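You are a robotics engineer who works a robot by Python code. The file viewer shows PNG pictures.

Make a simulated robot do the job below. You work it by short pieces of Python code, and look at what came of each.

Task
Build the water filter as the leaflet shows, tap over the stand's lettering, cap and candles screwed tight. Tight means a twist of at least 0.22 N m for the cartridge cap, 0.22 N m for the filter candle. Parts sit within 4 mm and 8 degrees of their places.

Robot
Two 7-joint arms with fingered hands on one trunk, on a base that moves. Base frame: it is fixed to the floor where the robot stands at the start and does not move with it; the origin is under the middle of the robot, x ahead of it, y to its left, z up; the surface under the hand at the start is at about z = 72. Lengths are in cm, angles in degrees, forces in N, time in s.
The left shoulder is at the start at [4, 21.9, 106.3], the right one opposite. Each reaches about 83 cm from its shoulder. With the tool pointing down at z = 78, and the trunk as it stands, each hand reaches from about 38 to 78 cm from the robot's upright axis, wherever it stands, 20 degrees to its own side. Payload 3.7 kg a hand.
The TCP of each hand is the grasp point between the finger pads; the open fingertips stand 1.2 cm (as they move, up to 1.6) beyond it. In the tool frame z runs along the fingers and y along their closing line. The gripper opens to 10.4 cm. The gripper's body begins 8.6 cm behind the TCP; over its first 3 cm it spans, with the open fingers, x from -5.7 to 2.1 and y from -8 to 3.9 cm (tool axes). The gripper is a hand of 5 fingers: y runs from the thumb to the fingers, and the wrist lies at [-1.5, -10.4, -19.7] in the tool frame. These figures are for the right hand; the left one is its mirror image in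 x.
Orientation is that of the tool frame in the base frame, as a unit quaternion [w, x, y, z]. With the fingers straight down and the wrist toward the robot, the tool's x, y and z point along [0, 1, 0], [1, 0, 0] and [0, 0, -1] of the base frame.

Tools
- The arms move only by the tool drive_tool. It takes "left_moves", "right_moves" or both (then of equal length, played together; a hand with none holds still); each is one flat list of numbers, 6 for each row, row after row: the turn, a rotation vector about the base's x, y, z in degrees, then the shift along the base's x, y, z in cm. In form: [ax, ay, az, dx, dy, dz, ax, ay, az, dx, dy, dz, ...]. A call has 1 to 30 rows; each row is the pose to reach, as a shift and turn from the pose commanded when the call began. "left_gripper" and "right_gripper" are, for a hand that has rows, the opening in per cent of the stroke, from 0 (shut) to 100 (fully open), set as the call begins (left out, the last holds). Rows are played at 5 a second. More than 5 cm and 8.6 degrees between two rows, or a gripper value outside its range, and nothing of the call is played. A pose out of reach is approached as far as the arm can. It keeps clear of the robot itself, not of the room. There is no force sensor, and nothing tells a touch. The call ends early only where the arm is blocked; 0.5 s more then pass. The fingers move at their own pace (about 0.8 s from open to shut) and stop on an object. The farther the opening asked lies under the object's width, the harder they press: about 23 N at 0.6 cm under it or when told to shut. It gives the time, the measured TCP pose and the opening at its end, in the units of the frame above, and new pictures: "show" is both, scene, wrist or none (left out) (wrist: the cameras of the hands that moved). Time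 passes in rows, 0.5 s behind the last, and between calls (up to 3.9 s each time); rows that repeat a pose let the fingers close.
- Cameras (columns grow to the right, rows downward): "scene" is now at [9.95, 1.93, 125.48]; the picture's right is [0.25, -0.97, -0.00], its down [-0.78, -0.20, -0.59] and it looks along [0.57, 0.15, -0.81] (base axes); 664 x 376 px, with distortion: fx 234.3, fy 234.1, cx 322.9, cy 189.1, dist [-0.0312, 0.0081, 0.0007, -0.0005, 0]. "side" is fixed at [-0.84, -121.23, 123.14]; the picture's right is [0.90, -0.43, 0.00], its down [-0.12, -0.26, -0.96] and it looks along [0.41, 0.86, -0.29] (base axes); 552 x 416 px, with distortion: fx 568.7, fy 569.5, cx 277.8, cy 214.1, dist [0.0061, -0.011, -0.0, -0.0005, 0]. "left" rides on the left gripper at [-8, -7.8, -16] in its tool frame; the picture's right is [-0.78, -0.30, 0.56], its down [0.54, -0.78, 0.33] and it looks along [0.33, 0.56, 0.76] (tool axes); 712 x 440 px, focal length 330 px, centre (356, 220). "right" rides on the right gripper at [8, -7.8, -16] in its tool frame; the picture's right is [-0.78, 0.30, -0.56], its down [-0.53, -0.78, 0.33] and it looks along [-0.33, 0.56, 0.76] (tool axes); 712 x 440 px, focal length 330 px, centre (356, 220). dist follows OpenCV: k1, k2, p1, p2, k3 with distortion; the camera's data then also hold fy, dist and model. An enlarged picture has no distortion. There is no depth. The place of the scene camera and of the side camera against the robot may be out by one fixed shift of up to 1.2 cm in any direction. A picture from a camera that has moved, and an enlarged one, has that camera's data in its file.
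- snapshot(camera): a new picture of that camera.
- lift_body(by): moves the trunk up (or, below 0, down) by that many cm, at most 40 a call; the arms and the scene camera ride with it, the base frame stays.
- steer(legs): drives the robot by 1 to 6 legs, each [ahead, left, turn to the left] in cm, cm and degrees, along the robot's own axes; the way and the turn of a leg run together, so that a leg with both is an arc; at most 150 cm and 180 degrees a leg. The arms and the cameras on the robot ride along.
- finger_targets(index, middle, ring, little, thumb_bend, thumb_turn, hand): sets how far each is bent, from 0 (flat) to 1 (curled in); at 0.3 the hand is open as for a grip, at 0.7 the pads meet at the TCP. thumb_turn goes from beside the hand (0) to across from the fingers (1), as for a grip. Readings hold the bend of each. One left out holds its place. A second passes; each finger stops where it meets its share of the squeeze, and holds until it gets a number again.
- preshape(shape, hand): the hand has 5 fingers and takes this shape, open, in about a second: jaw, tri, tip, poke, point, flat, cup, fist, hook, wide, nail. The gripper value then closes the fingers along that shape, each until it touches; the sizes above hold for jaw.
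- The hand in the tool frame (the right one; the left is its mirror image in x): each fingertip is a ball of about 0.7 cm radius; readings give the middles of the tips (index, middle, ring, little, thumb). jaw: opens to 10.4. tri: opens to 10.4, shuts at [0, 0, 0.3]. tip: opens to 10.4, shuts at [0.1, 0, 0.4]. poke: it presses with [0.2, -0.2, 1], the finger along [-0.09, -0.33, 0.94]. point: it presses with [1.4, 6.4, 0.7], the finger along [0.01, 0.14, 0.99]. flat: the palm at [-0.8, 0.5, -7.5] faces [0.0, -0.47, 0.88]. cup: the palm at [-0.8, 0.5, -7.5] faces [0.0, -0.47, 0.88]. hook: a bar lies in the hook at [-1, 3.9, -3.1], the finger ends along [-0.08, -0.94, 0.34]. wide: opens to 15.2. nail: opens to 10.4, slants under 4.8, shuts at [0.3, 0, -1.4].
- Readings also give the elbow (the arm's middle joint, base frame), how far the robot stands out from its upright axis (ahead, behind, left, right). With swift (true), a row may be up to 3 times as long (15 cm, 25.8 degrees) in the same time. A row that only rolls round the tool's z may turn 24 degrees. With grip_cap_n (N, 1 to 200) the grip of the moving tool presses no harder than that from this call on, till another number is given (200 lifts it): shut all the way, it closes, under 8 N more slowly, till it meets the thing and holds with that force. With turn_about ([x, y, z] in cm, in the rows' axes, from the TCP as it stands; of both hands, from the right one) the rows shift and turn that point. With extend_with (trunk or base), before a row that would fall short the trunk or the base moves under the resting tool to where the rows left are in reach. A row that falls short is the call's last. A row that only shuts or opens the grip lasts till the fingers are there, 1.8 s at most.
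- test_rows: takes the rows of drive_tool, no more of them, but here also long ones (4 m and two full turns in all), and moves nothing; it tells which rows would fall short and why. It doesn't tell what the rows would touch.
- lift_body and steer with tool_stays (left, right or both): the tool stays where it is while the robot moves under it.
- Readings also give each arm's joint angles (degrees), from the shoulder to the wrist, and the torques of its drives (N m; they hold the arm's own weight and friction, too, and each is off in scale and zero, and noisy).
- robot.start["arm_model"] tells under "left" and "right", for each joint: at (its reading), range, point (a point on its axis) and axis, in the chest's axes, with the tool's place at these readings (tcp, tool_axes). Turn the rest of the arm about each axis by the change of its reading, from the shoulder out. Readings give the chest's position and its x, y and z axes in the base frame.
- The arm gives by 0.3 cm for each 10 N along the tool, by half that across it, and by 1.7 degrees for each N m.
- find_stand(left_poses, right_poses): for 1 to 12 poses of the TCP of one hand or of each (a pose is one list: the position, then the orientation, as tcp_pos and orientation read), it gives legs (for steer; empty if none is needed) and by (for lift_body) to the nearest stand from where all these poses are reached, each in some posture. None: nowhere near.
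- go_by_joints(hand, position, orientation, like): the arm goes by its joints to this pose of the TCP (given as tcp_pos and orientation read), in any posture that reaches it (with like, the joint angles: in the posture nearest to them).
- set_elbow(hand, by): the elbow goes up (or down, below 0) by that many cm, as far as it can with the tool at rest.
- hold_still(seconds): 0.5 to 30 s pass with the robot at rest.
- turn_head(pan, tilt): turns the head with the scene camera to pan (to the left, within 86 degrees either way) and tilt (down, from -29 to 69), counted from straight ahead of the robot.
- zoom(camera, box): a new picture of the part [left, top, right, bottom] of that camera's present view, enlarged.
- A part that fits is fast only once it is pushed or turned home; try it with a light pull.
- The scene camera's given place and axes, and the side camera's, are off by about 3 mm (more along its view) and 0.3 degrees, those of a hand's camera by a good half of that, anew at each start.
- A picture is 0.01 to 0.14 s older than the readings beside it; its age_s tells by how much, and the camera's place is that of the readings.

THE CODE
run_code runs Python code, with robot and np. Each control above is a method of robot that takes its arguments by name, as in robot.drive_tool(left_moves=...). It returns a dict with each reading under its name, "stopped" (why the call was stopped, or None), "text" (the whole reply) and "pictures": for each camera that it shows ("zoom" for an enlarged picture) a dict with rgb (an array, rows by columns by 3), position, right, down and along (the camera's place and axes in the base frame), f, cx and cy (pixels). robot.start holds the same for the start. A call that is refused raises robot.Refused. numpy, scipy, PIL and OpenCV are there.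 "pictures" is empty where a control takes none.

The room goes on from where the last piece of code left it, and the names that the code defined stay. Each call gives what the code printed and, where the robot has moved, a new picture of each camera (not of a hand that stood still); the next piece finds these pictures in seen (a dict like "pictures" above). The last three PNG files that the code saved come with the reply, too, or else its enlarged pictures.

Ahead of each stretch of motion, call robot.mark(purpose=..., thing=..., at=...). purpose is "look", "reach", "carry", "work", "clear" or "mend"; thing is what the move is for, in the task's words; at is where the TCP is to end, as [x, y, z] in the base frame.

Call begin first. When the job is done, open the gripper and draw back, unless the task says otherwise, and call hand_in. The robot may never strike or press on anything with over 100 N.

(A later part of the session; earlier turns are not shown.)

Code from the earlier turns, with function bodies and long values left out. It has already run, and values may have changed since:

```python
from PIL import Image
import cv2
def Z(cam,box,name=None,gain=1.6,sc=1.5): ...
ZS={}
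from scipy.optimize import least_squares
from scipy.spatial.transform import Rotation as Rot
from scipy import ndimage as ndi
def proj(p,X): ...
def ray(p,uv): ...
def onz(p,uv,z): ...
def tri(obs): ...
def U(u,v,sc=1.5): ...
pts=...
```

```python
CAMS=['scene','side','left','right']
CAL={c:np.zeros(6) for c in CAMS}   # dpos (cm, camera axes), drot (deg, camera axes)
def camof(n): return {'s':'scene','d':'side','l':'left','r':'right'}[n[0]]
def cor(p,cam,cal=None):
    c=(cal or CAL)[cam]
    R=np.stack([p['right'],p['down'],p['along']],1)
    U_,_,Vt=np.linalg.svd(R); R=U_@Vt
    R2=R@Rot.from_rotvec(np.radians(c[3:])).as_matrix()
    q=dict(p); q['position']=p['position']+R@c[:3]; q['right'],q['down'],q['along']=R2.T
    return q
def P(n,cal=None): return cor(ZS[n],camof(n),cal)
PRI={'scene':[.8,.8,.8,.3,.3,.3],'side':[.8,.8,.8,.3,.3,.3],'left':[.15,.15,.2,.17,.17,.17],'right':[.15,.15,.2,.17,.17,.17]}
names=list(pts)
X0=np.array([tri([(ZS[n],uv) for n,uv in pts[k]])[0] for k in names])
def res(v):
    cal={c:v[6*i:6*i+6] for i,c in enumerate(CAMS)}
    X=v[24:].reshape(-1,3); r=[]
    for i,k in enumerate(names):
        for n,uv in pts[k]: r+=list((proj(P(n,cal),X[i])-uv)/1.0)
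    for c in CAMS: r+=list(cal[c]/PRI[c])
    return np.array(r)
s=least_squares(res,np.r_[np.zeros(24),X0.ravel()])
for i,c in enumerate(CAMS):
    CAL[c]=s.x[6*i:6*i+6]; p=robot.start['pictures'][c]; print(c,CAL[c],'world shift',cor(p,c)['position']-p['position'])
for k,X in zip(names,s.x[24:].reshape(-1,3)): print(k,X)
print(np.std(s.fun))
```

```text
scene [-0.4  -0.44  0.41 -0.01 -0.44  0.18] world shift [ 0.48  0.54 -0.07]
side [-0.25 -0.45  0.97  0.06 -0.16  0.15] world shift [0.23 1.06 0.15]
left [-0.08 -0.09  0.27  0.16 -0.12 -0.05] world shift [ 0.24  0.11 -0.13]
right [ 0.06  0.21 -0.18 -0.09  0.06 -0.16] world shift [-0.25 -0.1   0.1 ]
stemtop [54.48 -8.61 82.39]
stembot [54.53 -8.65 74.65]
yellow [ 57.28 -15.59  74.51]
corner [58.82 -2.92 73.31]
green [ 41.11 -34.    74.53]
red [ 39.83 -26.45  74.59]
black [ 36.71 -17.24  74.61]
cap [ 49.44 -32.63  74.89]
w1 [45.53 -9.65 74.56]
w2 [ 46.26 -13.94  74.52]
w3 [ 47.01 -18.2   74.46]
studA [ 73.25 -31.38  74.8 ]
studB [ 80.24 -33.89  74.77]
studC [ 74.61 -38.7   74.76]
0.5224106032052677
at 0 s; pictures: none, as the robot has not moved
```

```python
def cpts(c,th):
    th=np.asarray(th,float)
    return np.stack([c[0]+c[3]*np.cos(th),c[1]+c[3]*np.sin(th),np.full(th.shape,c[2])],-1)
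TH=np.linspace(0,2*np.pi,360,endpoint=False)
def cres(p,c,uv):
    uv=np.asarray(uv,float).reshape(-1,2)
    q=proj(p,cpts(c,TH))
    i=np.argmin(((uv[:,None]-q[None])**2).sum(-1),1); th=TH[i]
    for it in range(2):
        a=proj(p,cpts(c,th)); t=(proj(p,cpts(c,th+1e-4))-a)/1e-4
        th=th+np.clip(((uv-a)*t).sum(1)/(t*t).sum(1),-.02,.02)
    a=proj(p,cpts(c,th)); t=(proj(p,cpts(c,th+1e-4))-a); t/=np.linalg.norm(t,axis=1,keepdims=True)
    return (uv-a)[:,0]*t[:,1]-(uv-a)[:,1]*t[:,0]
def fitc(obs,c0,fix=()):
    c0=np.array(c0,float); fr=[i for i in range(4) if i not in fix]
    def f(v):
        c=c0.copy(); c[fr]=v
        return np.concatenate([cres(P(n) if isinstance(n,str) else n,c,uv) for n,uv in obs])
    s=least_squares(f,c0[fr],loss='soft_l1',f_scale=0.7); c=c0.copy(); c[fr]=s.x
    return c,round(float(np.sqrt(np.mean(s.fun**2))),2)
def L(l,sc=1.5): return np.array(l,float)/sc
circ={
'lt_rim':([('d_tanks',L([(75,143),(582,158),(310,74),(370,218)],2)),('s_tank',L([(273,125),(665,190),(405,44),(535,269)])),('r_tank',L([(273,85),(623,240),(355,2),(525,320)]))],[72,-14,84,8]),
'ut_rim':([('d_tanks',L([(434,292),(1028,345),(680,225),(820,415)],2)),('s_tank2',L([(322,145),(750,250),(440,82),(630,320)])),('r_tank',L([(638,345),(710,268),(892,470)]))],[76,-34,84,8]),
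'lt_seat':([('l_tank',L([(424,365),(735,292),(625,219),(535,433)])),('r_tank',L([(317,285),(447,325),(362,249),(403,364)])),('s_tank',L([(308,322),(452,340),(365,283),(397,376)])),('d_tanks',L([(208,430),(411,440),(305,397),(320,472)],2))],[72,-14,74,3.5]),
'stand_rim':([('l_stand',L([(177,330),(485,38),(962,470),(700,93),(245,520)])),('s_stand',L([(268,340),(585,345),(425,220),(430,473)])),('d_left',L([(452,482),(1001,470),(760,388),(690,562)],2))],[44,8,77,9]),
'stand_bot':([('s_stand',L([(266,390),(425,523),(310,485),(540,485),(582,395)])),('d_left',L([(444,630),(1015,605),(720,706),(560,692),(900,682)],2))],[44,8,72,10]),
'ring_top':([('l_ring',L([(50,305),(345,63),(557,260),(262,495)])),('s_stand',L([(453,118),(709,140),(575,42),(590,210)])),('d_tray',L([(513,135),(928,148),(715,69),(725,205)],2))],[66,6,75,9]),
'ring_in':([('l_ring',L([(123,310),(320,139),(467,260),(268,435)])),('s_stand',L([(490,130),(666,140),(575,76),(580,193)])),('d_tray',L([(577,158),(715,118)],2))],[66,6,74,6]),
'lt_bot':([('l_tank',L([(520,616),(330,578),(800,537),(690,581)])),('r_tank',L([(209,280),(425,458),(270,392)])),('s_tank',L([(207,325),(260,415),(380,456)])),('d_tanks',L([(330,562),(540,520)],2))],[72,-14,72,8]),
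}
C={}
for k,(o,c0) in circ.items():
    C[k],e=fitc(o,c0); print(k,C[k],e)
def show(n,circles=(),points=(),name='a.png',gain=1.7,sc=1.5,lines=()):
    p=P(n) if isinstance(n,str) else n
    im=np.clip(p['rgb'].astype(float)*gain,0,255).astype(np.uint8)
    im=cv2.resize(im,None,fx=sc,fy=sc,interpolation=cv2.INTER_CUBIC)
    cols=[(255,0,0),(0,255,0),(255,255,0),(255,0,255),(0,255,255)]
    for i,c in enumerate(circles):
        X=cpts(c,TH[::4]); X=X[(X-p['position'])@p['along']>1]
        for q in proj(p,X)*sc:
            if np.all(np.abs(q)<5000): cv2.circle(im,(int(round(q[0]*16-8)),int(round(q[1]*16-8))),12,cols[i%5],-1,cv2.LINE_AA,4)
    for i,X in enumerate(points):
        q=proj(p,X)*sc
        if np.all(np.abs(q)<5000): cv2.drawMarker(im,(int(q[0]),int(q[1])),cols[i%5],cv2.MARKER_CROSS,12,1)
    for i,(A,B) in enumerate(lines):
        a=proj(p,A)*sc;b=proj(p,B)*sc
        cv2.line(im,(int(a[0]),int(a[1])),(int(b[0]),int(b[1])),cols[i%5],1,cv2.LINE_AA)
    Image.fromarray(im).save(name)
show('d_tanks',C.values(),name='a.png',sc=2); show('s_stand',C.values(),name='b.png'); show('r_tank',C.values(),name='c.png')
```

```text
lt_rim [ 74.86 -15.32  84.67   8.68] 0.97
ut_rim [ 76.12 -34.7   84.3    8.72] 0.65
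lt_seat [ 74.82 -15.3   73.74   3.6 ] 1.55
stand_rim [45.64  9.98 77.39  9.35] 1.3
stand_bot [45.53  9.97 72.62  9.95] 0.57
ring_top [69.98  3.9  74.65  9.43] 0.65
ring_in [70.15  3.9  73.21  6.6 ] 0.71
lt_bot [ 74.93 -15.34  72.56   8.76] 1.31
at 0 s; pictures: a.png, b.png, c.png
```

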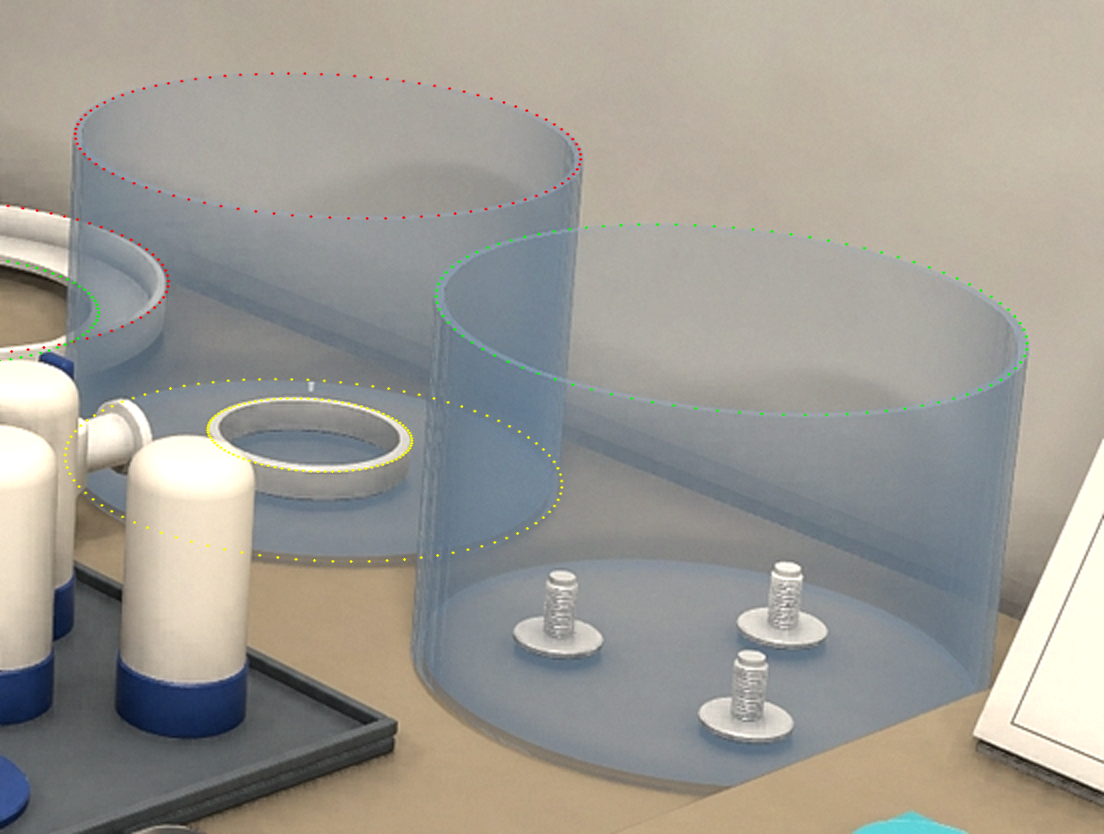

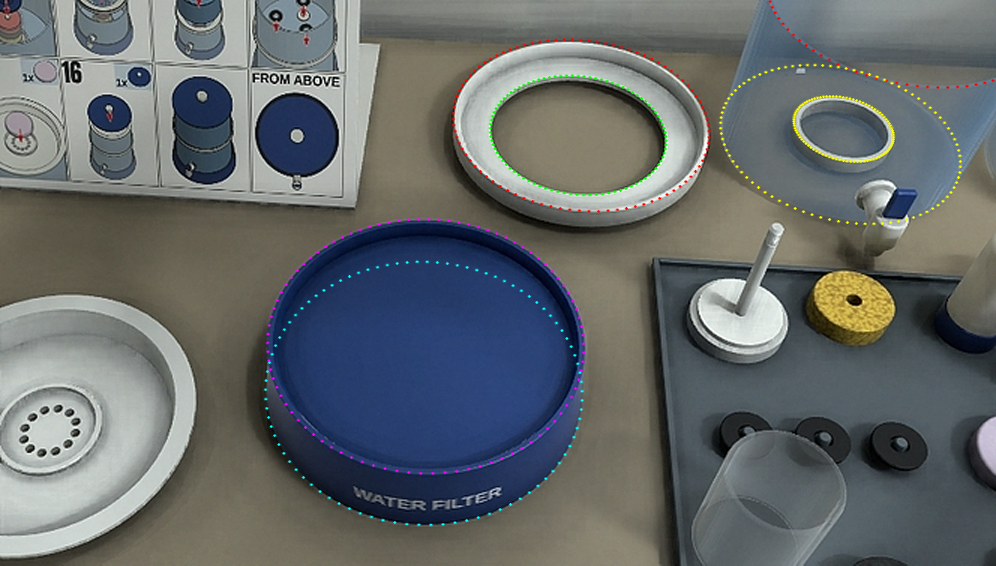

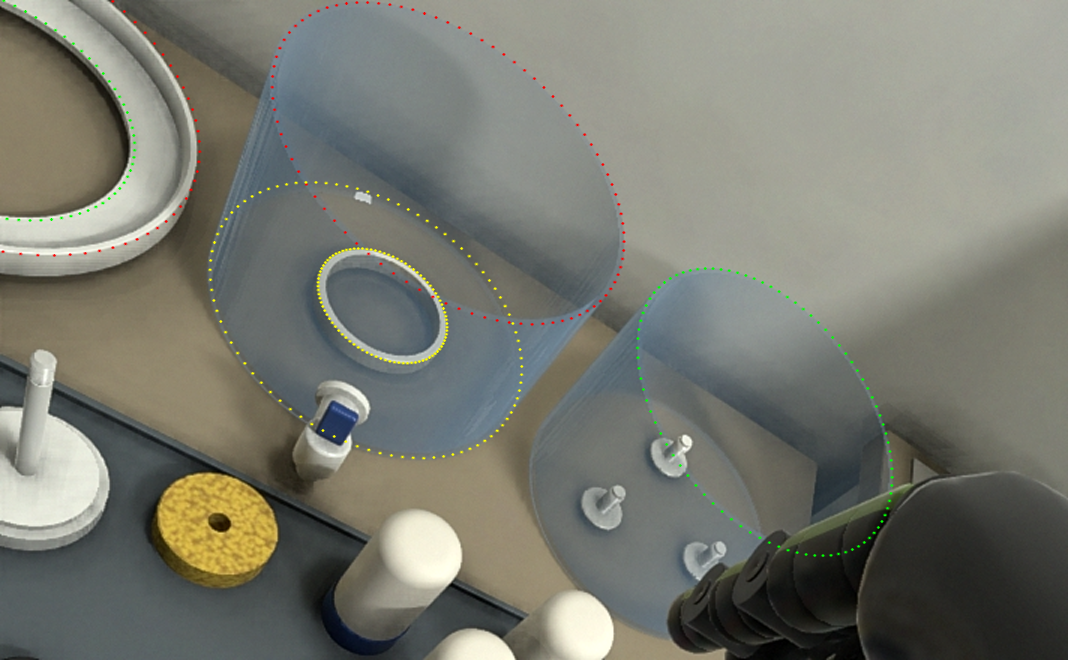

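```python
ZS['d_hand']=Z('side',[170,20,330,180],'a.png',gain=2.6,sc=2)
ZS['s_base']=Z('scene',[130,230,560,376],'b.png',gain=3,sc=1.7)
ZS['d_low']=Z('side',[0,150,352,416],'c.png',gain=2.6,sc=2)
```

```text
at 0 s; pictures: a.png, b.png, c.png
```

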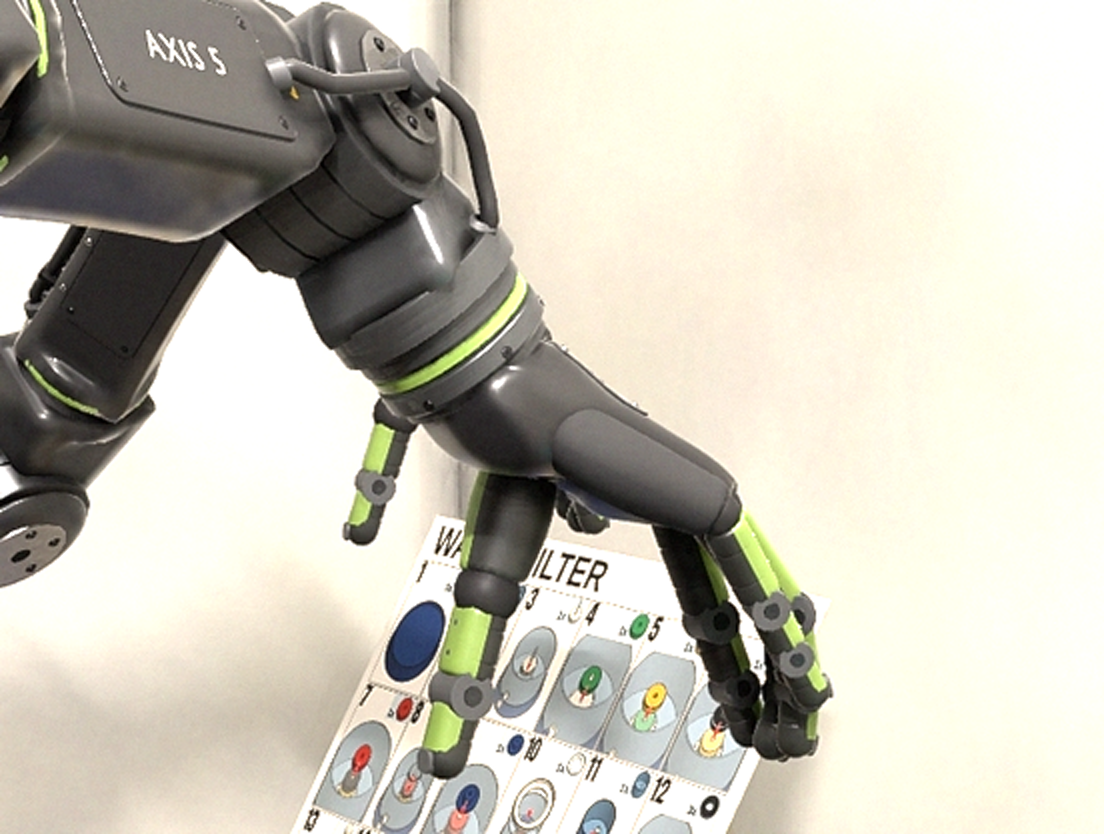

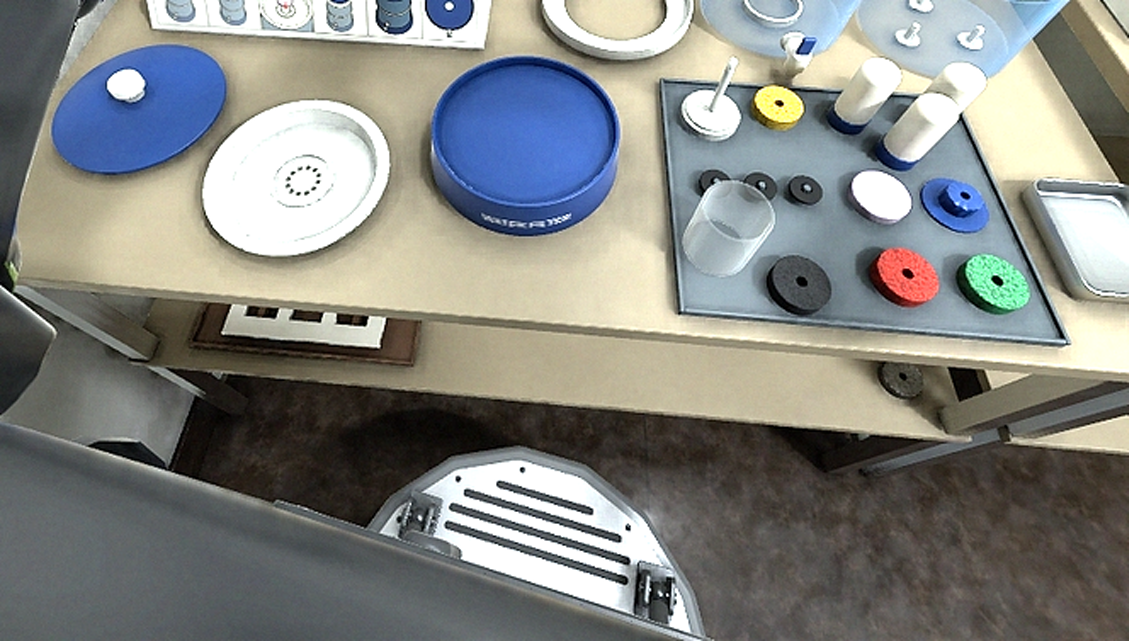

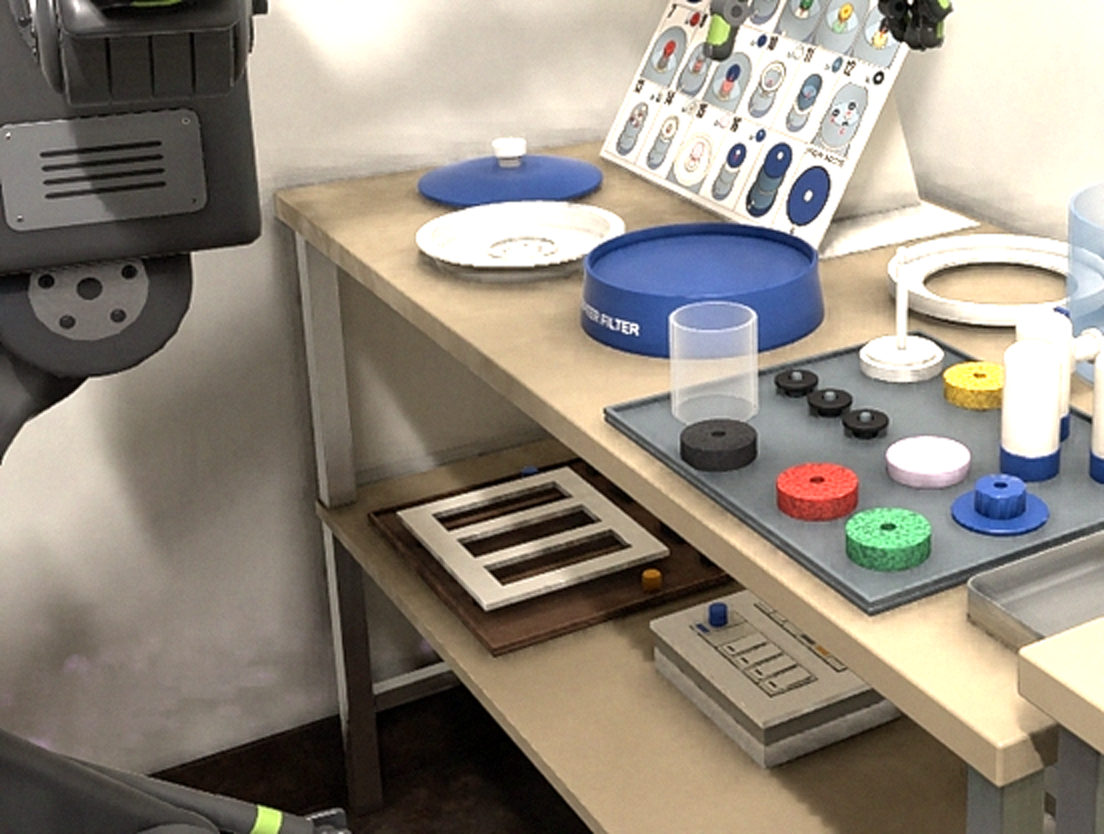

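```python
p=P('s_base'); d=P('d_low')
print('table FL corner',tri([(p,U(18,280,1.7)),(d,U(277,190,2))]))
print('shelf FL corner',tri([(p,U(131,361,1.7)),(d,U(317,502,2))]))
print('board corner',tri([(p,U(414,364,1.7)),(d,U(496,650,2))]))
print('base bracket',tri([(p,U(425,497,1.7)),(d,U(335,815,2))]))
print('table edge',onz(p,L([(300,305),(700,343),(1100,376)],1.7),72.5))
print('table FR',onz(d,U(1002,745,2),72.5))
for z in (15,20,25): print('base front',z,onz(p,L([(520,446),(590,466),(450,460),(650,520),(700,620),(385,505)],1.7),z).round(0).tolist())
print('torso front', onz(d,U(262,240,2),85), )
ZS['s_shelf']=Z('scene',[440,268,520,313],'a.png',gain=2.6)
ZS['s_left']=Z('scene',[140,148,290,245],'b.png',gain=1.6)
ZS['s_tray']=Z('scene',[380,158,545,275],'c.png',gain=1.8,sc=1.8)
```

```text
table FL corner (array([18.33, 48.44, 76.66]), [0.78, 0.78])
shelf FL corner (array([19.65, 59.87, 39.04]), [0.07, 0.07])
board corner (array([29.1 , 21.06, 39.81]), [0.01, 0.01])
base bracket (array([14.29, 15.71, 31.03]), [0.76, 0.76])
table edge [[ 24.26  25.72  72.5 ]
 [ 29.85  -9.49  72.5 ]
 [ 35.42 -41.94  72.5 ]]
table FR [ 37.72 -53.78  72.5 ]
base front 15 [[27.0, 5.0, 15.0], [27.0, -7.0, 15.0], [22.0, 16.0, 15.0], [22.0, -17.0, 15.0], [11.0, -25.0, 15.0], [13.0, 24.0, 15.0]]
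base front 20 [[26.0, 5.0, 20.0], [26.0, -6.0, 20.0], [21.0, 15.0, 20.0], [21.0, -16.0, 20.0], [11.0, -24.0, 20.0], [13.0, 23.0, 20.0]]
base front 25 [[25.0, 5.0, 25.0], [25.0, -6.0, 25.0], [21.0, 14.0, 25.0], [21.0, -15.0, 25.0], [11.0, -23.0, 25.0], [13.0, 22.0, 25.0]]
torso front [11.6   5.56 85.  ]
at 0 s; pictures: a.png, b.png, c.png
```

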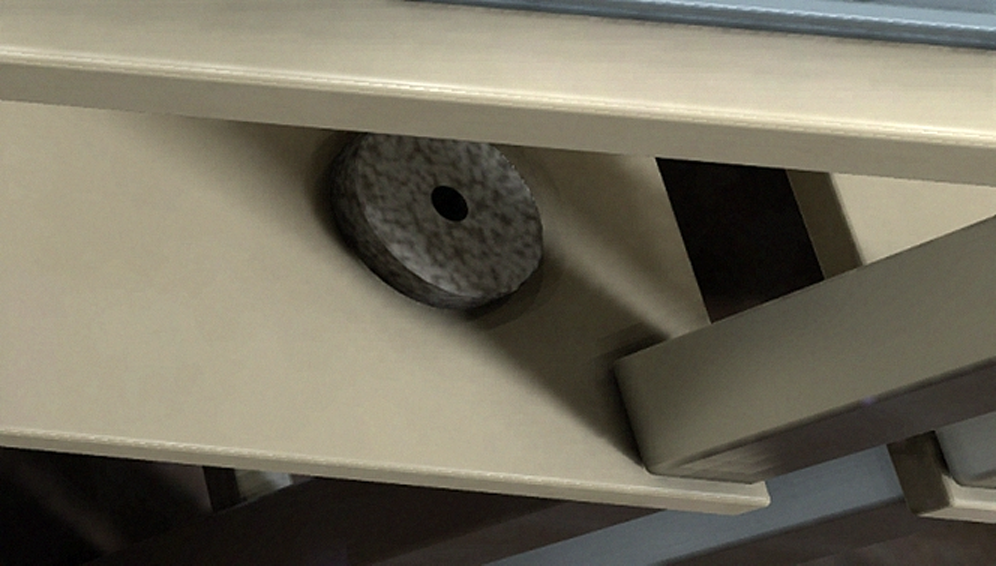

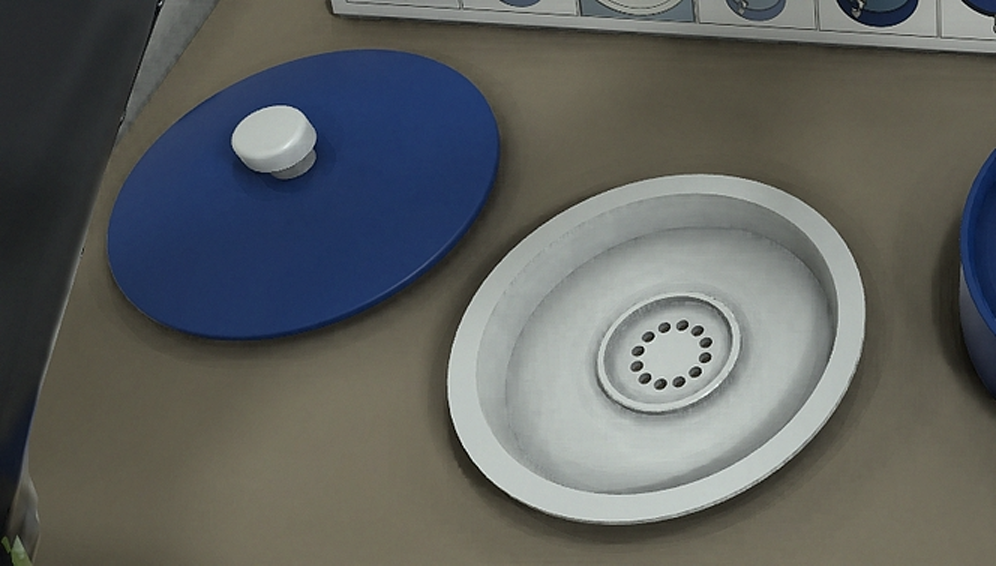

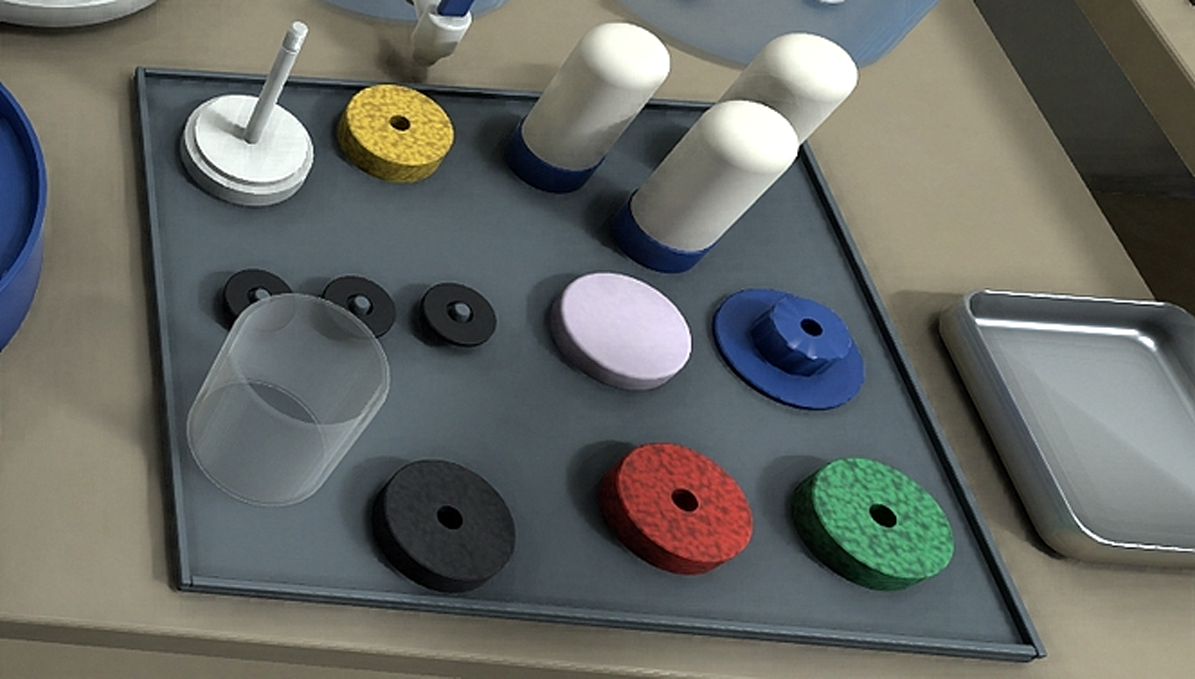

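```python
AM=robot.start['arm_model']
def rotm(ax,a):
    ax=np.asarray(ax,float); ax=ax/np.linalg.norm(ax); K=np.array([[0,-ax[2],ax[1]],[ax[2],0,-ax[0]],[-ax[1],ax[0],0]])
    a=np.radians(a); return np.eye(3)+np.sin(a)*K+(1-np.cos(a))*K@K
def Rz(a): return rotm([0,0,1],a)
def Rx(a): return rotm([1,0,0],a)
def Ry(a): return rotm([0,1,0],a)
MD={h:dict(at=np.array(AM[h]['at']),rng=np.array(AM[h]['range']),pt=np.array(AM[h]['point']),ax=np.array(AM[h]['axis'])/np.linalg.norm(AM[h]['axis'],axis=1,keepdims=True),tcp=np.array(AM[h]['tcp']),R=np.array(AM[h]['tool_axes']).T) for h in ('left','right')}
def fk(h,q,full=False):
    m=MD[h]; R=np.eye(3); t=np.zeros(3); pts_=[];axs=[]
    for i in range(7):
        pts_.append(R@m['pt'][i]+t); axs.append(R@m['ax'][i])
        Ri=rotm(m['ax'][i],q[i]-m['at'][i]); ti=m['pt'][i]-Ri@m['pt'][i]
        t=R@ti+t; R=R@Ri
    p=R@m['tcp']+t; Rt=R@m['R']
    return (p,Rt,np.array(pts_),np.array(axs)) if full else (p,Rt)
def ik(h,p,R,q0,base=(0,0,0,106.2),it=60,center=0.15):
    Rb=Rz(base[2]); p=Rb.T@(np.asarray(p,float)-np.array([base[0],base[1],base[3]])); R=Rb.T@R
    m=MD[h]; q=np.array(q0,float); lo,hi=m['rng'].T; mid=(lo+hi)/2; hw=(hi-lo)/2
    for k in range(it):
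        pp,RR,pt,ax=fk(h,q,True)
        e=np.r_[p-pp,20*Rot.from_matrix(R@RR.T).as_rotvec()]
        J=np.vstack([np.cross(ax,pp-pt).T,20*ax.T])
        free=np.ones(7)
        for rep in range(2):
            Jf=J*free; Ji=Jf.T@np.linalg.inv(Jf@Jf.T+0.5*np.eye(6))
            g=-((q-mid)/hw)**5*center*(k<it-8)*free
            dq=np.degrees(Ji@e+(np.eye(7)-Ji@Jf)@g); dq*=min(1,15/max(1e-9,np.abs(dq).max()))
            bad=((q+dq>hi)|(q+dq<lo))
            if not bad.any(): break
            free[bad]=0
        q=np.clip(q+dq,lo,hi)
    pp,RR,pt,ax=fk(h,q,True)
    err=np.linalg.norm(np.r_[p-pp,20*Rot.from_matrix(R@RR.T).as_rotvec()])
    return q,err,np.minimum(q-lo,hi-q).min(),Rb@pt[3]+np.array([base[0],base[1],base[3]])
RD=np.array([[0,1,0],[1,0,0],[0,0,-1.]]).T
def tool(yaw,tilt_y=0,tilt_x=0):
    # yaw: direction of the tool's y in the base frame; tilts about the tool's own y and x
    return Rz(yaw)@RD@Ry(tilt_y)@Rx(tilt_x)
def quat(R):
    x,y,z,w=Rot.from_matrix(R).as_quat(); return [w,x,y,z]
def q2R(q): return Rot.from_quat([q[1],q[2],q[3],q[0]]).as_matrix()
Q0={'left':np.array(robot.start['left_joint angles']),'right':np.array(robot.start['right_joint angles'])}
print('tilt check right y=+Y',tool(90,-25)[:,2],' left y=-Y',tool(-90,25)[:,2])
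# yaw range of each hand, tool straight down, over the stand
for h in ('right','left'):
  for z in (80,88,100):
    out=[]
    for yaw in range(-150,181,15):
        best=max([ (lambda r:(r[2] if r[1]<0.2 else -99))(ik(h,[45.6,10,z],tool(yaw),q0)) for q0 in (Q0[h],Q0['left' if h=='right' else 'right'])])
        if best>0: out.append((yaw,int(best)))
    print(h,z,out)
```

```text
tilt check right y=+Y [ 0.42 -0.   -0.91]  left y=-Y [ 0.42  0.   -0.91]
right 80 [(-75, 0), (-60, 3), (-45, 8), (-30, 13), (-15, 19), (0, 24), (15, 29), (30, 33), (45, 35), (60, 36), (75, 35), (90, 33), (105, 30), (120, 25), (135, 19), (150, 12), (165, 1)]
right 88 [(-75, 0), (-60, 3), (-45, 8), (-30, 13), (-15, 18), (0, 24), (15, 29), (30, 33), (45, 35), (60, 36), (75, 35), (90, 33), (105, 30), (120, 26), (135, 20), (150, 13), (165, 2)]
right 100 [(-60, 2), (-45, 7), (-30, 13), (-15, 19), (0, 24), (15, 29), (30, 32), (45, 34), (60, 35), (75, 34), (90, 31), (105, 28), (120, 23), (135, 13), (150, 2)]
left 80 [(-150, 16), (-135, 22), (-120, 28), (-105, 34), (-90, 40), (-75, 40), (-60, 34), (-45, 28), (-30, 25), (-15, 23), (0, 23), (15, 20), (30, 16), (45, 16), (60, 15), (75, 14), (90, 6), (105, 0), (120, 0), (180, 7)]
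left 88 [(-150, 12), (-135, 18), (-120, 24), (-105, 30), (-90, 36), (-75, 39), (-60, 32), (-45, 27), (-30, 23), (-15, 21), (0, 21), (15, 22), (30, 21), (45, 19), (60, 18), (75, 17), (90, 11), (105, 4), (120, 0), (180, 3)]
left 100 [(-150, 3), (-135, 10), (-120, 16), (-105, 23), (-90, 28), (-75, 33), (-60, 36), (-45, 33), (-30, 29), (-15, 27), (0, 27), (15, 24), (30, 21), (45, 18), (60, 15), (75, 12), (90, 9), (105, 5), (120, 2), (135, 0), (180, 0)]
at 0 s; pictures: none, as the robot has not moved
```

```python
def ony(p,uv,y):
    d=ray(p,uv); t=(y-p['position'][1])/d[...,1]; return p['position']+d*t[...,None]
d=P('d_low')
for y in (-10,0,10):
    print(y,'torso',ony(d,U(262,240,2),y),'hip',ony(d,U(192,290,2),y),'hipbot',ony(d,U(90,377,2),y),'cover',ony(d,U(0,735,2),y),ony(d,U(150,778,2),y),ony(d,U(300,818,2),y))
def two(c,zt,axis,tilt,R=8.57):
    # axis: direction from the centre to the left hand
    u=np.array([np.cos(np.radians(axis)),np.sin(np.radians(axis)),0])
    c=np.array([c[0],c[1],zt])
    return {'left':(c+R*u,tool(axis+180,tilt)),'right':(c-R*u,tool(axis,-tilt))}
QL=np.array([40,30,-45,90,55,-60,50.]); QR=np.array([40,30,45,90,55,-60,50.])
def best_ik(h,p,R,base):
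    rs=[ik(h,p,R,q0,base) for q0 in (Q0['left'],Q0['right'],QL,QR)]
    rs=[r for r in rs if r[1]<0.2]
    return max(rs,key=lambda r:r[2]) if rs else None
for base in [(12,0,0,106.2),(16,0,0,106.2),(16,-5,-10,106.2),(15,5,-20,106.2),(19,-10,0,106.2),(19,-10,-10,106.2)]:
    for axis in (60,70):
        for tilt in (0,15,25):
            T=two(C['lt_rim'],82.5,axis,tilt)
            o=[]
            for h in T:
                r=best_ik(h,*T[h],base); o.append(None if r is None else (int(r[2]),int(r[0][3])))
            print(base,axis,tilt,o)
```

```text
-10 torso [ 10.09 -10.    89.74] hip [  5.76 -10.    87.16] hipbot [ -0.5  -10.    82.59] cover [ -8.3  -10.    60.18] [ -0.24 -10.    54.71] [  8.6  -10.    48.96]
0 torso [11.06  0.   86.69] hip [ 6.34  0.   83.88] hipbot [-0.49  0.   78.9 ] cover [-9.    0.   54.45] [-0.2   0.   48.48] [ 9.43  0.   42.22]
10 torso [12.03 10.   83.65] hip [ 6.92 10.   80.6 ] hipbot [-0.48 10.   75.21] cover [-9.7  10.   48.72] [-0.17 10.   42.26] [10.27 10.   35.47]
(12, 0, 0, 106.2) 60 0 [None, (41, 70)]
(12, 0, 0, 106.2) 60 15 [None, (51, 86)]
(12, 0, 0, 106.2) 60 25 [None, (49, 94)]
(12, 0, 0, 106.2) 70 0 [None, (35, 57)]
(12, 0, 0, 106.2) 70 15 [None, (47, 76)]
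(12, 0, 0, 106.2) 70 25 [None, (56, 86)]
(16, 0, 0, 106.2) 60 0 [None, (43, 83)]
(16, 0, 0, 106.2) 60 15 [None, (46, 97)]
(16, 0, 0, 106.2) 60 25 [(5, 7), (38, 105)]
(16, 0, 0, 106.2) 70 0 [None, (37, 72)]
(16, 0, 0, 106.2) 70 15 [(11, 15), (48, 88)]
(16, 0, 0, 106.2) 70 25 [(24, 45), (46, 97)]
(16, -5, -10, 106.2) 60 0 [None, (43, 74)]
(16, -5, -10, 106.2) 60 15 [(31, 36), (50, 88)]
(16, -5, -10, 106.2) 60 25 [(39, 54), (47, 96)]
(16, -5, -10, 106.2) 70 0 [(15, 17), (38, 62)]
(16, -5, -10, 106.2) 70 15 [(38, 55), (48, 80)]
(16, -5, -10, 106.2) 70 25 [(47, 68), (54, 89)]
(15, 5, -20, 106.2) 60 0 [None, (37, 45)]
(15, 5, -20, 106.2) 60 15 [(34, 36), (45, 67)]
(15, 5, -20, 106.2) 60 25 [(43, 54), (50, 78)]
(15, 5, -20, 106.2) 70 0 [(13, 15), (8, 10)]
(15, 5, -20, 106.2) 70 15 [(42, 55), (40, 54)]
(15, 5, -20, 106.2) 70 25 [(49, 68), (46, 68)]
(19, -10, 0, 106.2) 60 0 [None, (46, 95)]
(19, -10, 0, 106.2) 60 15 [(29, 36), (37, 106)]
(19, -10, 0, 106.2) 60 25 [(37, 54), (30, 113)]
(19, -10, 0, 106.2) 70 0 [(16, 18), (43, 86)]
(19, -10, 0, 106.2) 70 15 [(36, 55), (43, 100)]
(19, -10, 0, 106.2) 70 25 [(43, 68), (36, 107)]
(19, -10, -10, 106.2) 60 0 [(18, 28), (45, 84)]
(19, -10, -10, 106.2) 60 15 [(31, 57), (46, 97)]
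(19, -10, -10, 106.2) 60 25 [(39, 69), (40, 103)]
(19, -10, -10, 106.2) 70 0 [(26, 50), (42, 74)]
(19, -10, -10, 106.2) 70 15 [(38, 71), (50, 89)]
(19, -10, -10, 106.2) 70 25 [(46, 81), (46, 97)]
at 0 s; pictures: none, as the robot has not moved
```

```python
ZS['d_base']=Z('side',[0,310,140,416],'a.png',gain=4,sc=1.7)
ZS['s_base2']=Z('scene',[255,300,405,376],'b.png',gain=3,sc=1.5)
im=robot.start['pictures']['side']['rgb']; Image.fromarray(cv2.resize(np.clip(im*2.5,0,255).astype(np.uint8),None,fx=2,fy=2,interpolation=cv2.INTER_CUBIC)).save('c.png')
```

```text
at 0 s; pictures: a.png, b.png, c.png
```

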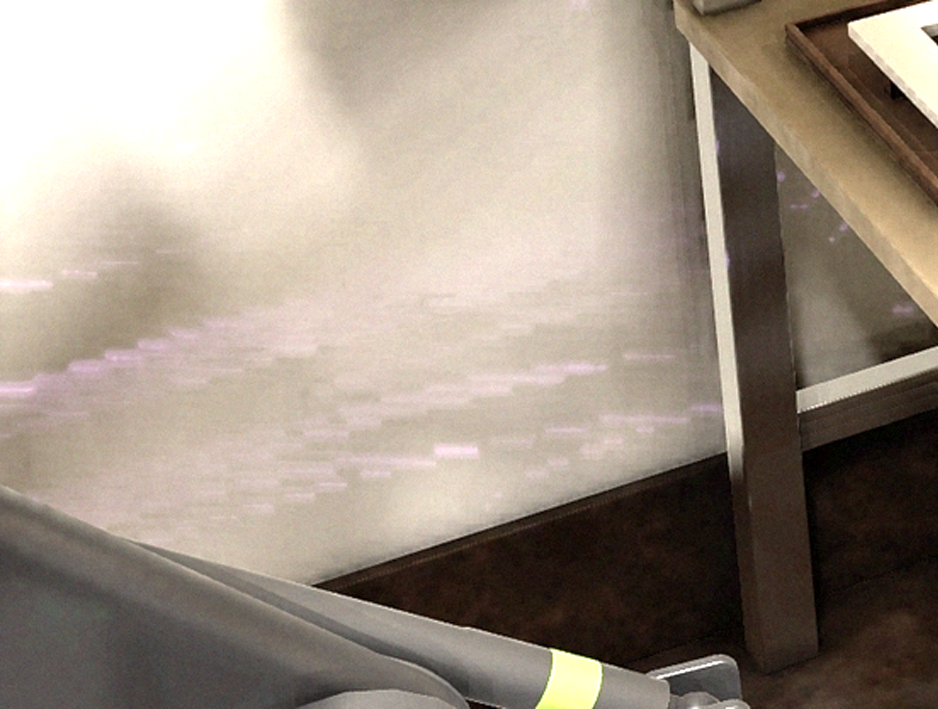

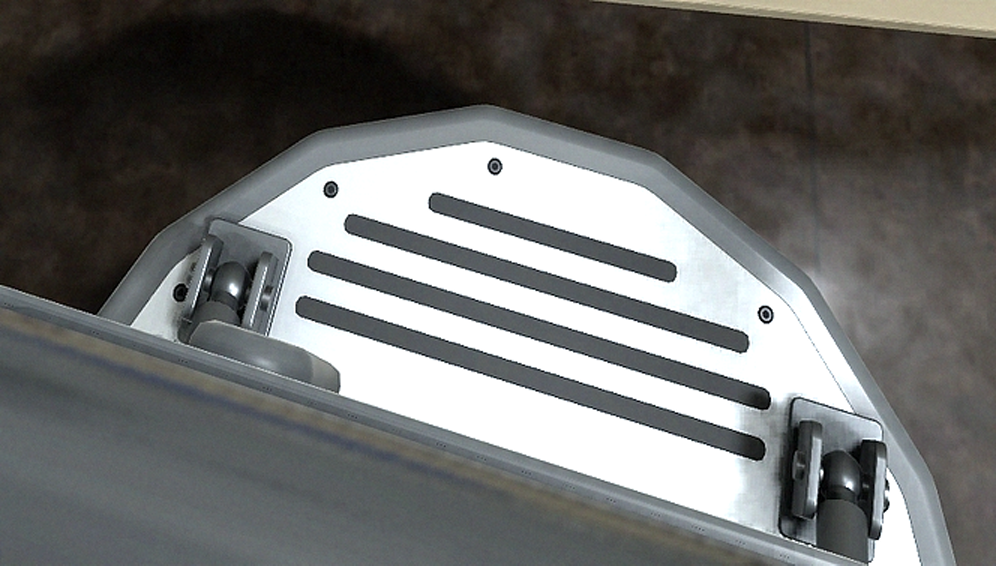

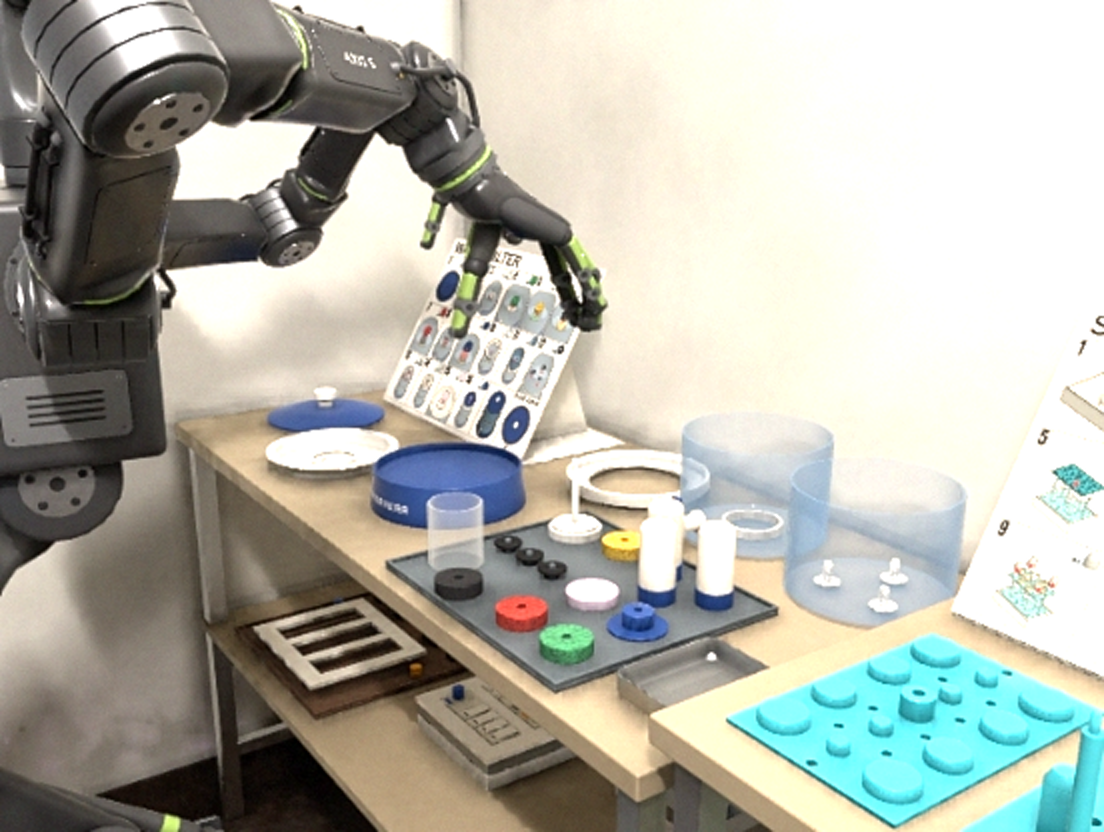

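```python
def edges(p,c,w=3.0,n=90,arc=None,thr=4.0,sig=0.8,pol=0):
    th=np.linspace(0,2*np.pi,n,endpoint=False) if arc is None else np.radians(np.linspace(arc[0],arc[1],n))
    im=ndi.gaussian_filter(p['rgb'].astype(float),(sig,sig,0)); H,W=im.shape[:2]
    X=cpts(c,th); a=proj(p,X); t=proj(p,cpts(c,th+1e-3))-a; t/=np.linalg.norm(t,axis=1,keepdims=True)
    nr=np.stack([t[:,1],-t[:,0]],1); c2=np.array(c,float); c2[3]+=.05
    nr*=np.sign(((proj(p,cpts(c2,th))-a)*nr).sum(1))[:,None]
    s=np.arange(-w-.5,w+.51,.25); out=[]
    for ai,ni,ti in zip(a,nr,t):
        if not(w+3<ai[0]<W-w-3 and w+3<ai[1]<H-w-3): continue
        pr=0
        for o in (-1.5,0,1.5):
            q=ai+o*ti+s[:,None]*ni-0.5
            pr=pr+np.stack([ndi.map_coordinates(im[...,k],[q[:,1],q[:,0]],order=1) for k in range(3)],1)/3
        g=(pr[4:]-pr[:-4]); m=np.linalg.norm(g,axis=1)
        if pol: m=m*(np.sign(g.sum(1))==pol)
        i=np.argmax(m)
        if m[i]<thr or i==0 or i==len(m)-1: continue
        j=slice(max(0,i-3),i+4); ww=np.clip(m[j]-0.6*m[i],0,None)
        out.append(ai+ni*(s[2:-2][j]*ww).sum()/ww.sum())
    return np.array(out).reshape(-1,2)
more={
'green':([('r_trayB',L([(833,490),(956,478),(903,419),(888,550)])),('s_tray',L([(811,500),(954,533),(858,459),(905,580)],1.8)),('d_tray',L([(434,612),(593,612),(510,574),(515,649)],2))],[41.1,-34,74.5,2.5]),
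'red':([('r_trayB',L([(635,440),(778,425),(712,362),(700,502)])),('s_tray',L([(617,485),(752,513),(665,443),(700,558)],1.8)),('d_tray',L([(307,524),(458,524),(382,490),(382,560)],2))],[39.8,-26.4,74.5,2.5]),
'black':([('r_trayB',L([(305,405),(492,385),(412,320),(385,478)])),('s_tray',L([(385,508),(515,528),(435,460),(462,578)],1.8)),('d_tray',L([(129,439),(270,439),(200,409),(200,468)],2))],[36.7,-17.2,74.5,2.5]),
'yellow':([('r_trayA',L([(458,262),(605,285),(522,211),(545,336)])),('s_tray',L([(346,118),(453,132),(390,85),(410,164)],1.8)),('d_tray',L([(616,331),(682,304),(682,356)],2))],[57.3,-15.6,74.5,2.5]),
'pad':([('r_trayB',L([(719,232),(852,232),(785,167),(785,292)])),('s_tray',L([(561,310),(691,342),(607,273),(645,376)],1.8)),('d_tray',L([(509,480),(664,480),(586,442),(586,516)],2))],[48,-26,74,2.7]),
'capfl':([('r_trayB',L([(878,293),(1003,295),(938,228),(940,360)])),('s_tray',L([(718,320),(864,368),(760,290),(820,403)],1.8)),('d_tray',L([(630,576),(809,576),(720,616)],2))],[49.4,-32.6,73.3,3]),
'w1':([('r_trayA',L([(77,423),(204,425),(138,376),(140,473)])),('d_tray',L([(303,334),(384,334),(343,350)],2)),('s_tray',L([(223,295),(255,269)],1.8))],[45.5,-9.6,74.2,1.7]),
'w2':([('r_trayA',L([(238,482),(353,482),(296,435),(296,528)])),('d_tray',L([(364,371),(447,371),(405,353)],2)),('s_tray',L([(395,310),(352,276)],1.8))],[46.3,-13.9,74.2,1.7]),
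'w3':([('r_trayA',L([(384,534),(488,534),(436,489),(436,579)])),('d_tray',L([(428,409),(514,409),(471,390)],2)),('s_tray',L([(421,310),(496,318),(453,283),(463,346)],1.8))],[47,-18.2,74.2,1.7]),
'sleeve':([('r_trayB',L([(53,182),(212,75),(330,165),(185,272)])),('s_tray',L([(230,345),(390,372),(295,293),(325,423)],1.8)),('d_tray',L([(108,220),(271,220),(190,193),(190,247)],2))],[38.5,-10,80,3]),
'stem_top':([('r_trayA',L([(202,195),(390,212),(303,277),(262,134)])),('l_ring',L([(825,392),(950,478),(950,301)])),('s_tray',L([(194,133),(306,145),(255,183),(240,97)],1.8)),('d_tray',L([(470,281),(606,281),(538,307)],2))],[54.5,-8.6,74.6,2.8]),
'stem_base':([('r_trayA',L([(187,203),(400,225),(303,293)])),('l_ring',L([(805,398),(950,495)])),('s_tray',L([(185,138),(313,153),(255,193)],1.8)),('d_tray',L([(461,290),(614,290),(538,319)],2))],[54.5,-8.6,74.2,3.1]),
'dish':([('s_left',L([(447,385),(865,310),(700,174),(615,524),(520,250),(780,465)])),('d_left',L([(59,422),(548,400),(340,338),(280,486)],2))],[37,31,75,9.3]),
'lid':([('s_left',L([(107,243),(500,145),(370,49),(235,340),(200,103),(400,290)])),('d_left',L([(62,295),(496,285),(200,350),(400,338)],2))],[44,49,73,9.3]),
'knob':([('s_left',L([(231,142),(308,130),(280,105),(262,160)])),('d_left',L([(235,199),(316,199),(275,187)],2))],[44,49,77,1.6]),
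}
for k,(o,c0) in more.items():
    C[k],e=fitc(o,c0); print(k,C[k],e)
circ.update(more)
show('s_tray',[C[k] for k in more],name='a.png',sc=1.8); show('d_tray',[C[k] for k in more],name='b.png',sc=2); show('s_left',[C[k] for k in more],name='c.png')
```

```text
green [ 41.09 -34.02  74.45   2.55] 0.53
red [ 39.84 -26.48  74.54   2.53] 0.89
black [ 36.71 -17.31  74.59   2.52] 0.54
yellow [ 57.24 -15.62  74.46   2.55] 0.34
pad [ 48.23 -25.27  74.12   2.7 ] 1.35
capfl [ 49.43 -32.64  73.31   2.97] 0.75
w1 [45.58 -9.57 74.1   1.57] 0.34
w2 [ 46.29 -13.9   74.15   1.57] 0.16
w3 [ 47.   -18.21  74.12   1.58] 0.46
sleeve [39.2  -9.91 80.09  2.9 ] 2.17
stem_top [54.5  -8.62 74.56  2.71] 1.42
stem_base [54.51 -8.59 74.12  3.08] 0.54
dish [36.12 31.04 74.91  9.13] 1.24
lid [40.68 52.97 73.41  9.27] 0.75
knob [40.56 52.61 77.53  1.75] 0.58
at 0 s; pictures: a.png, b.png, c.png
```

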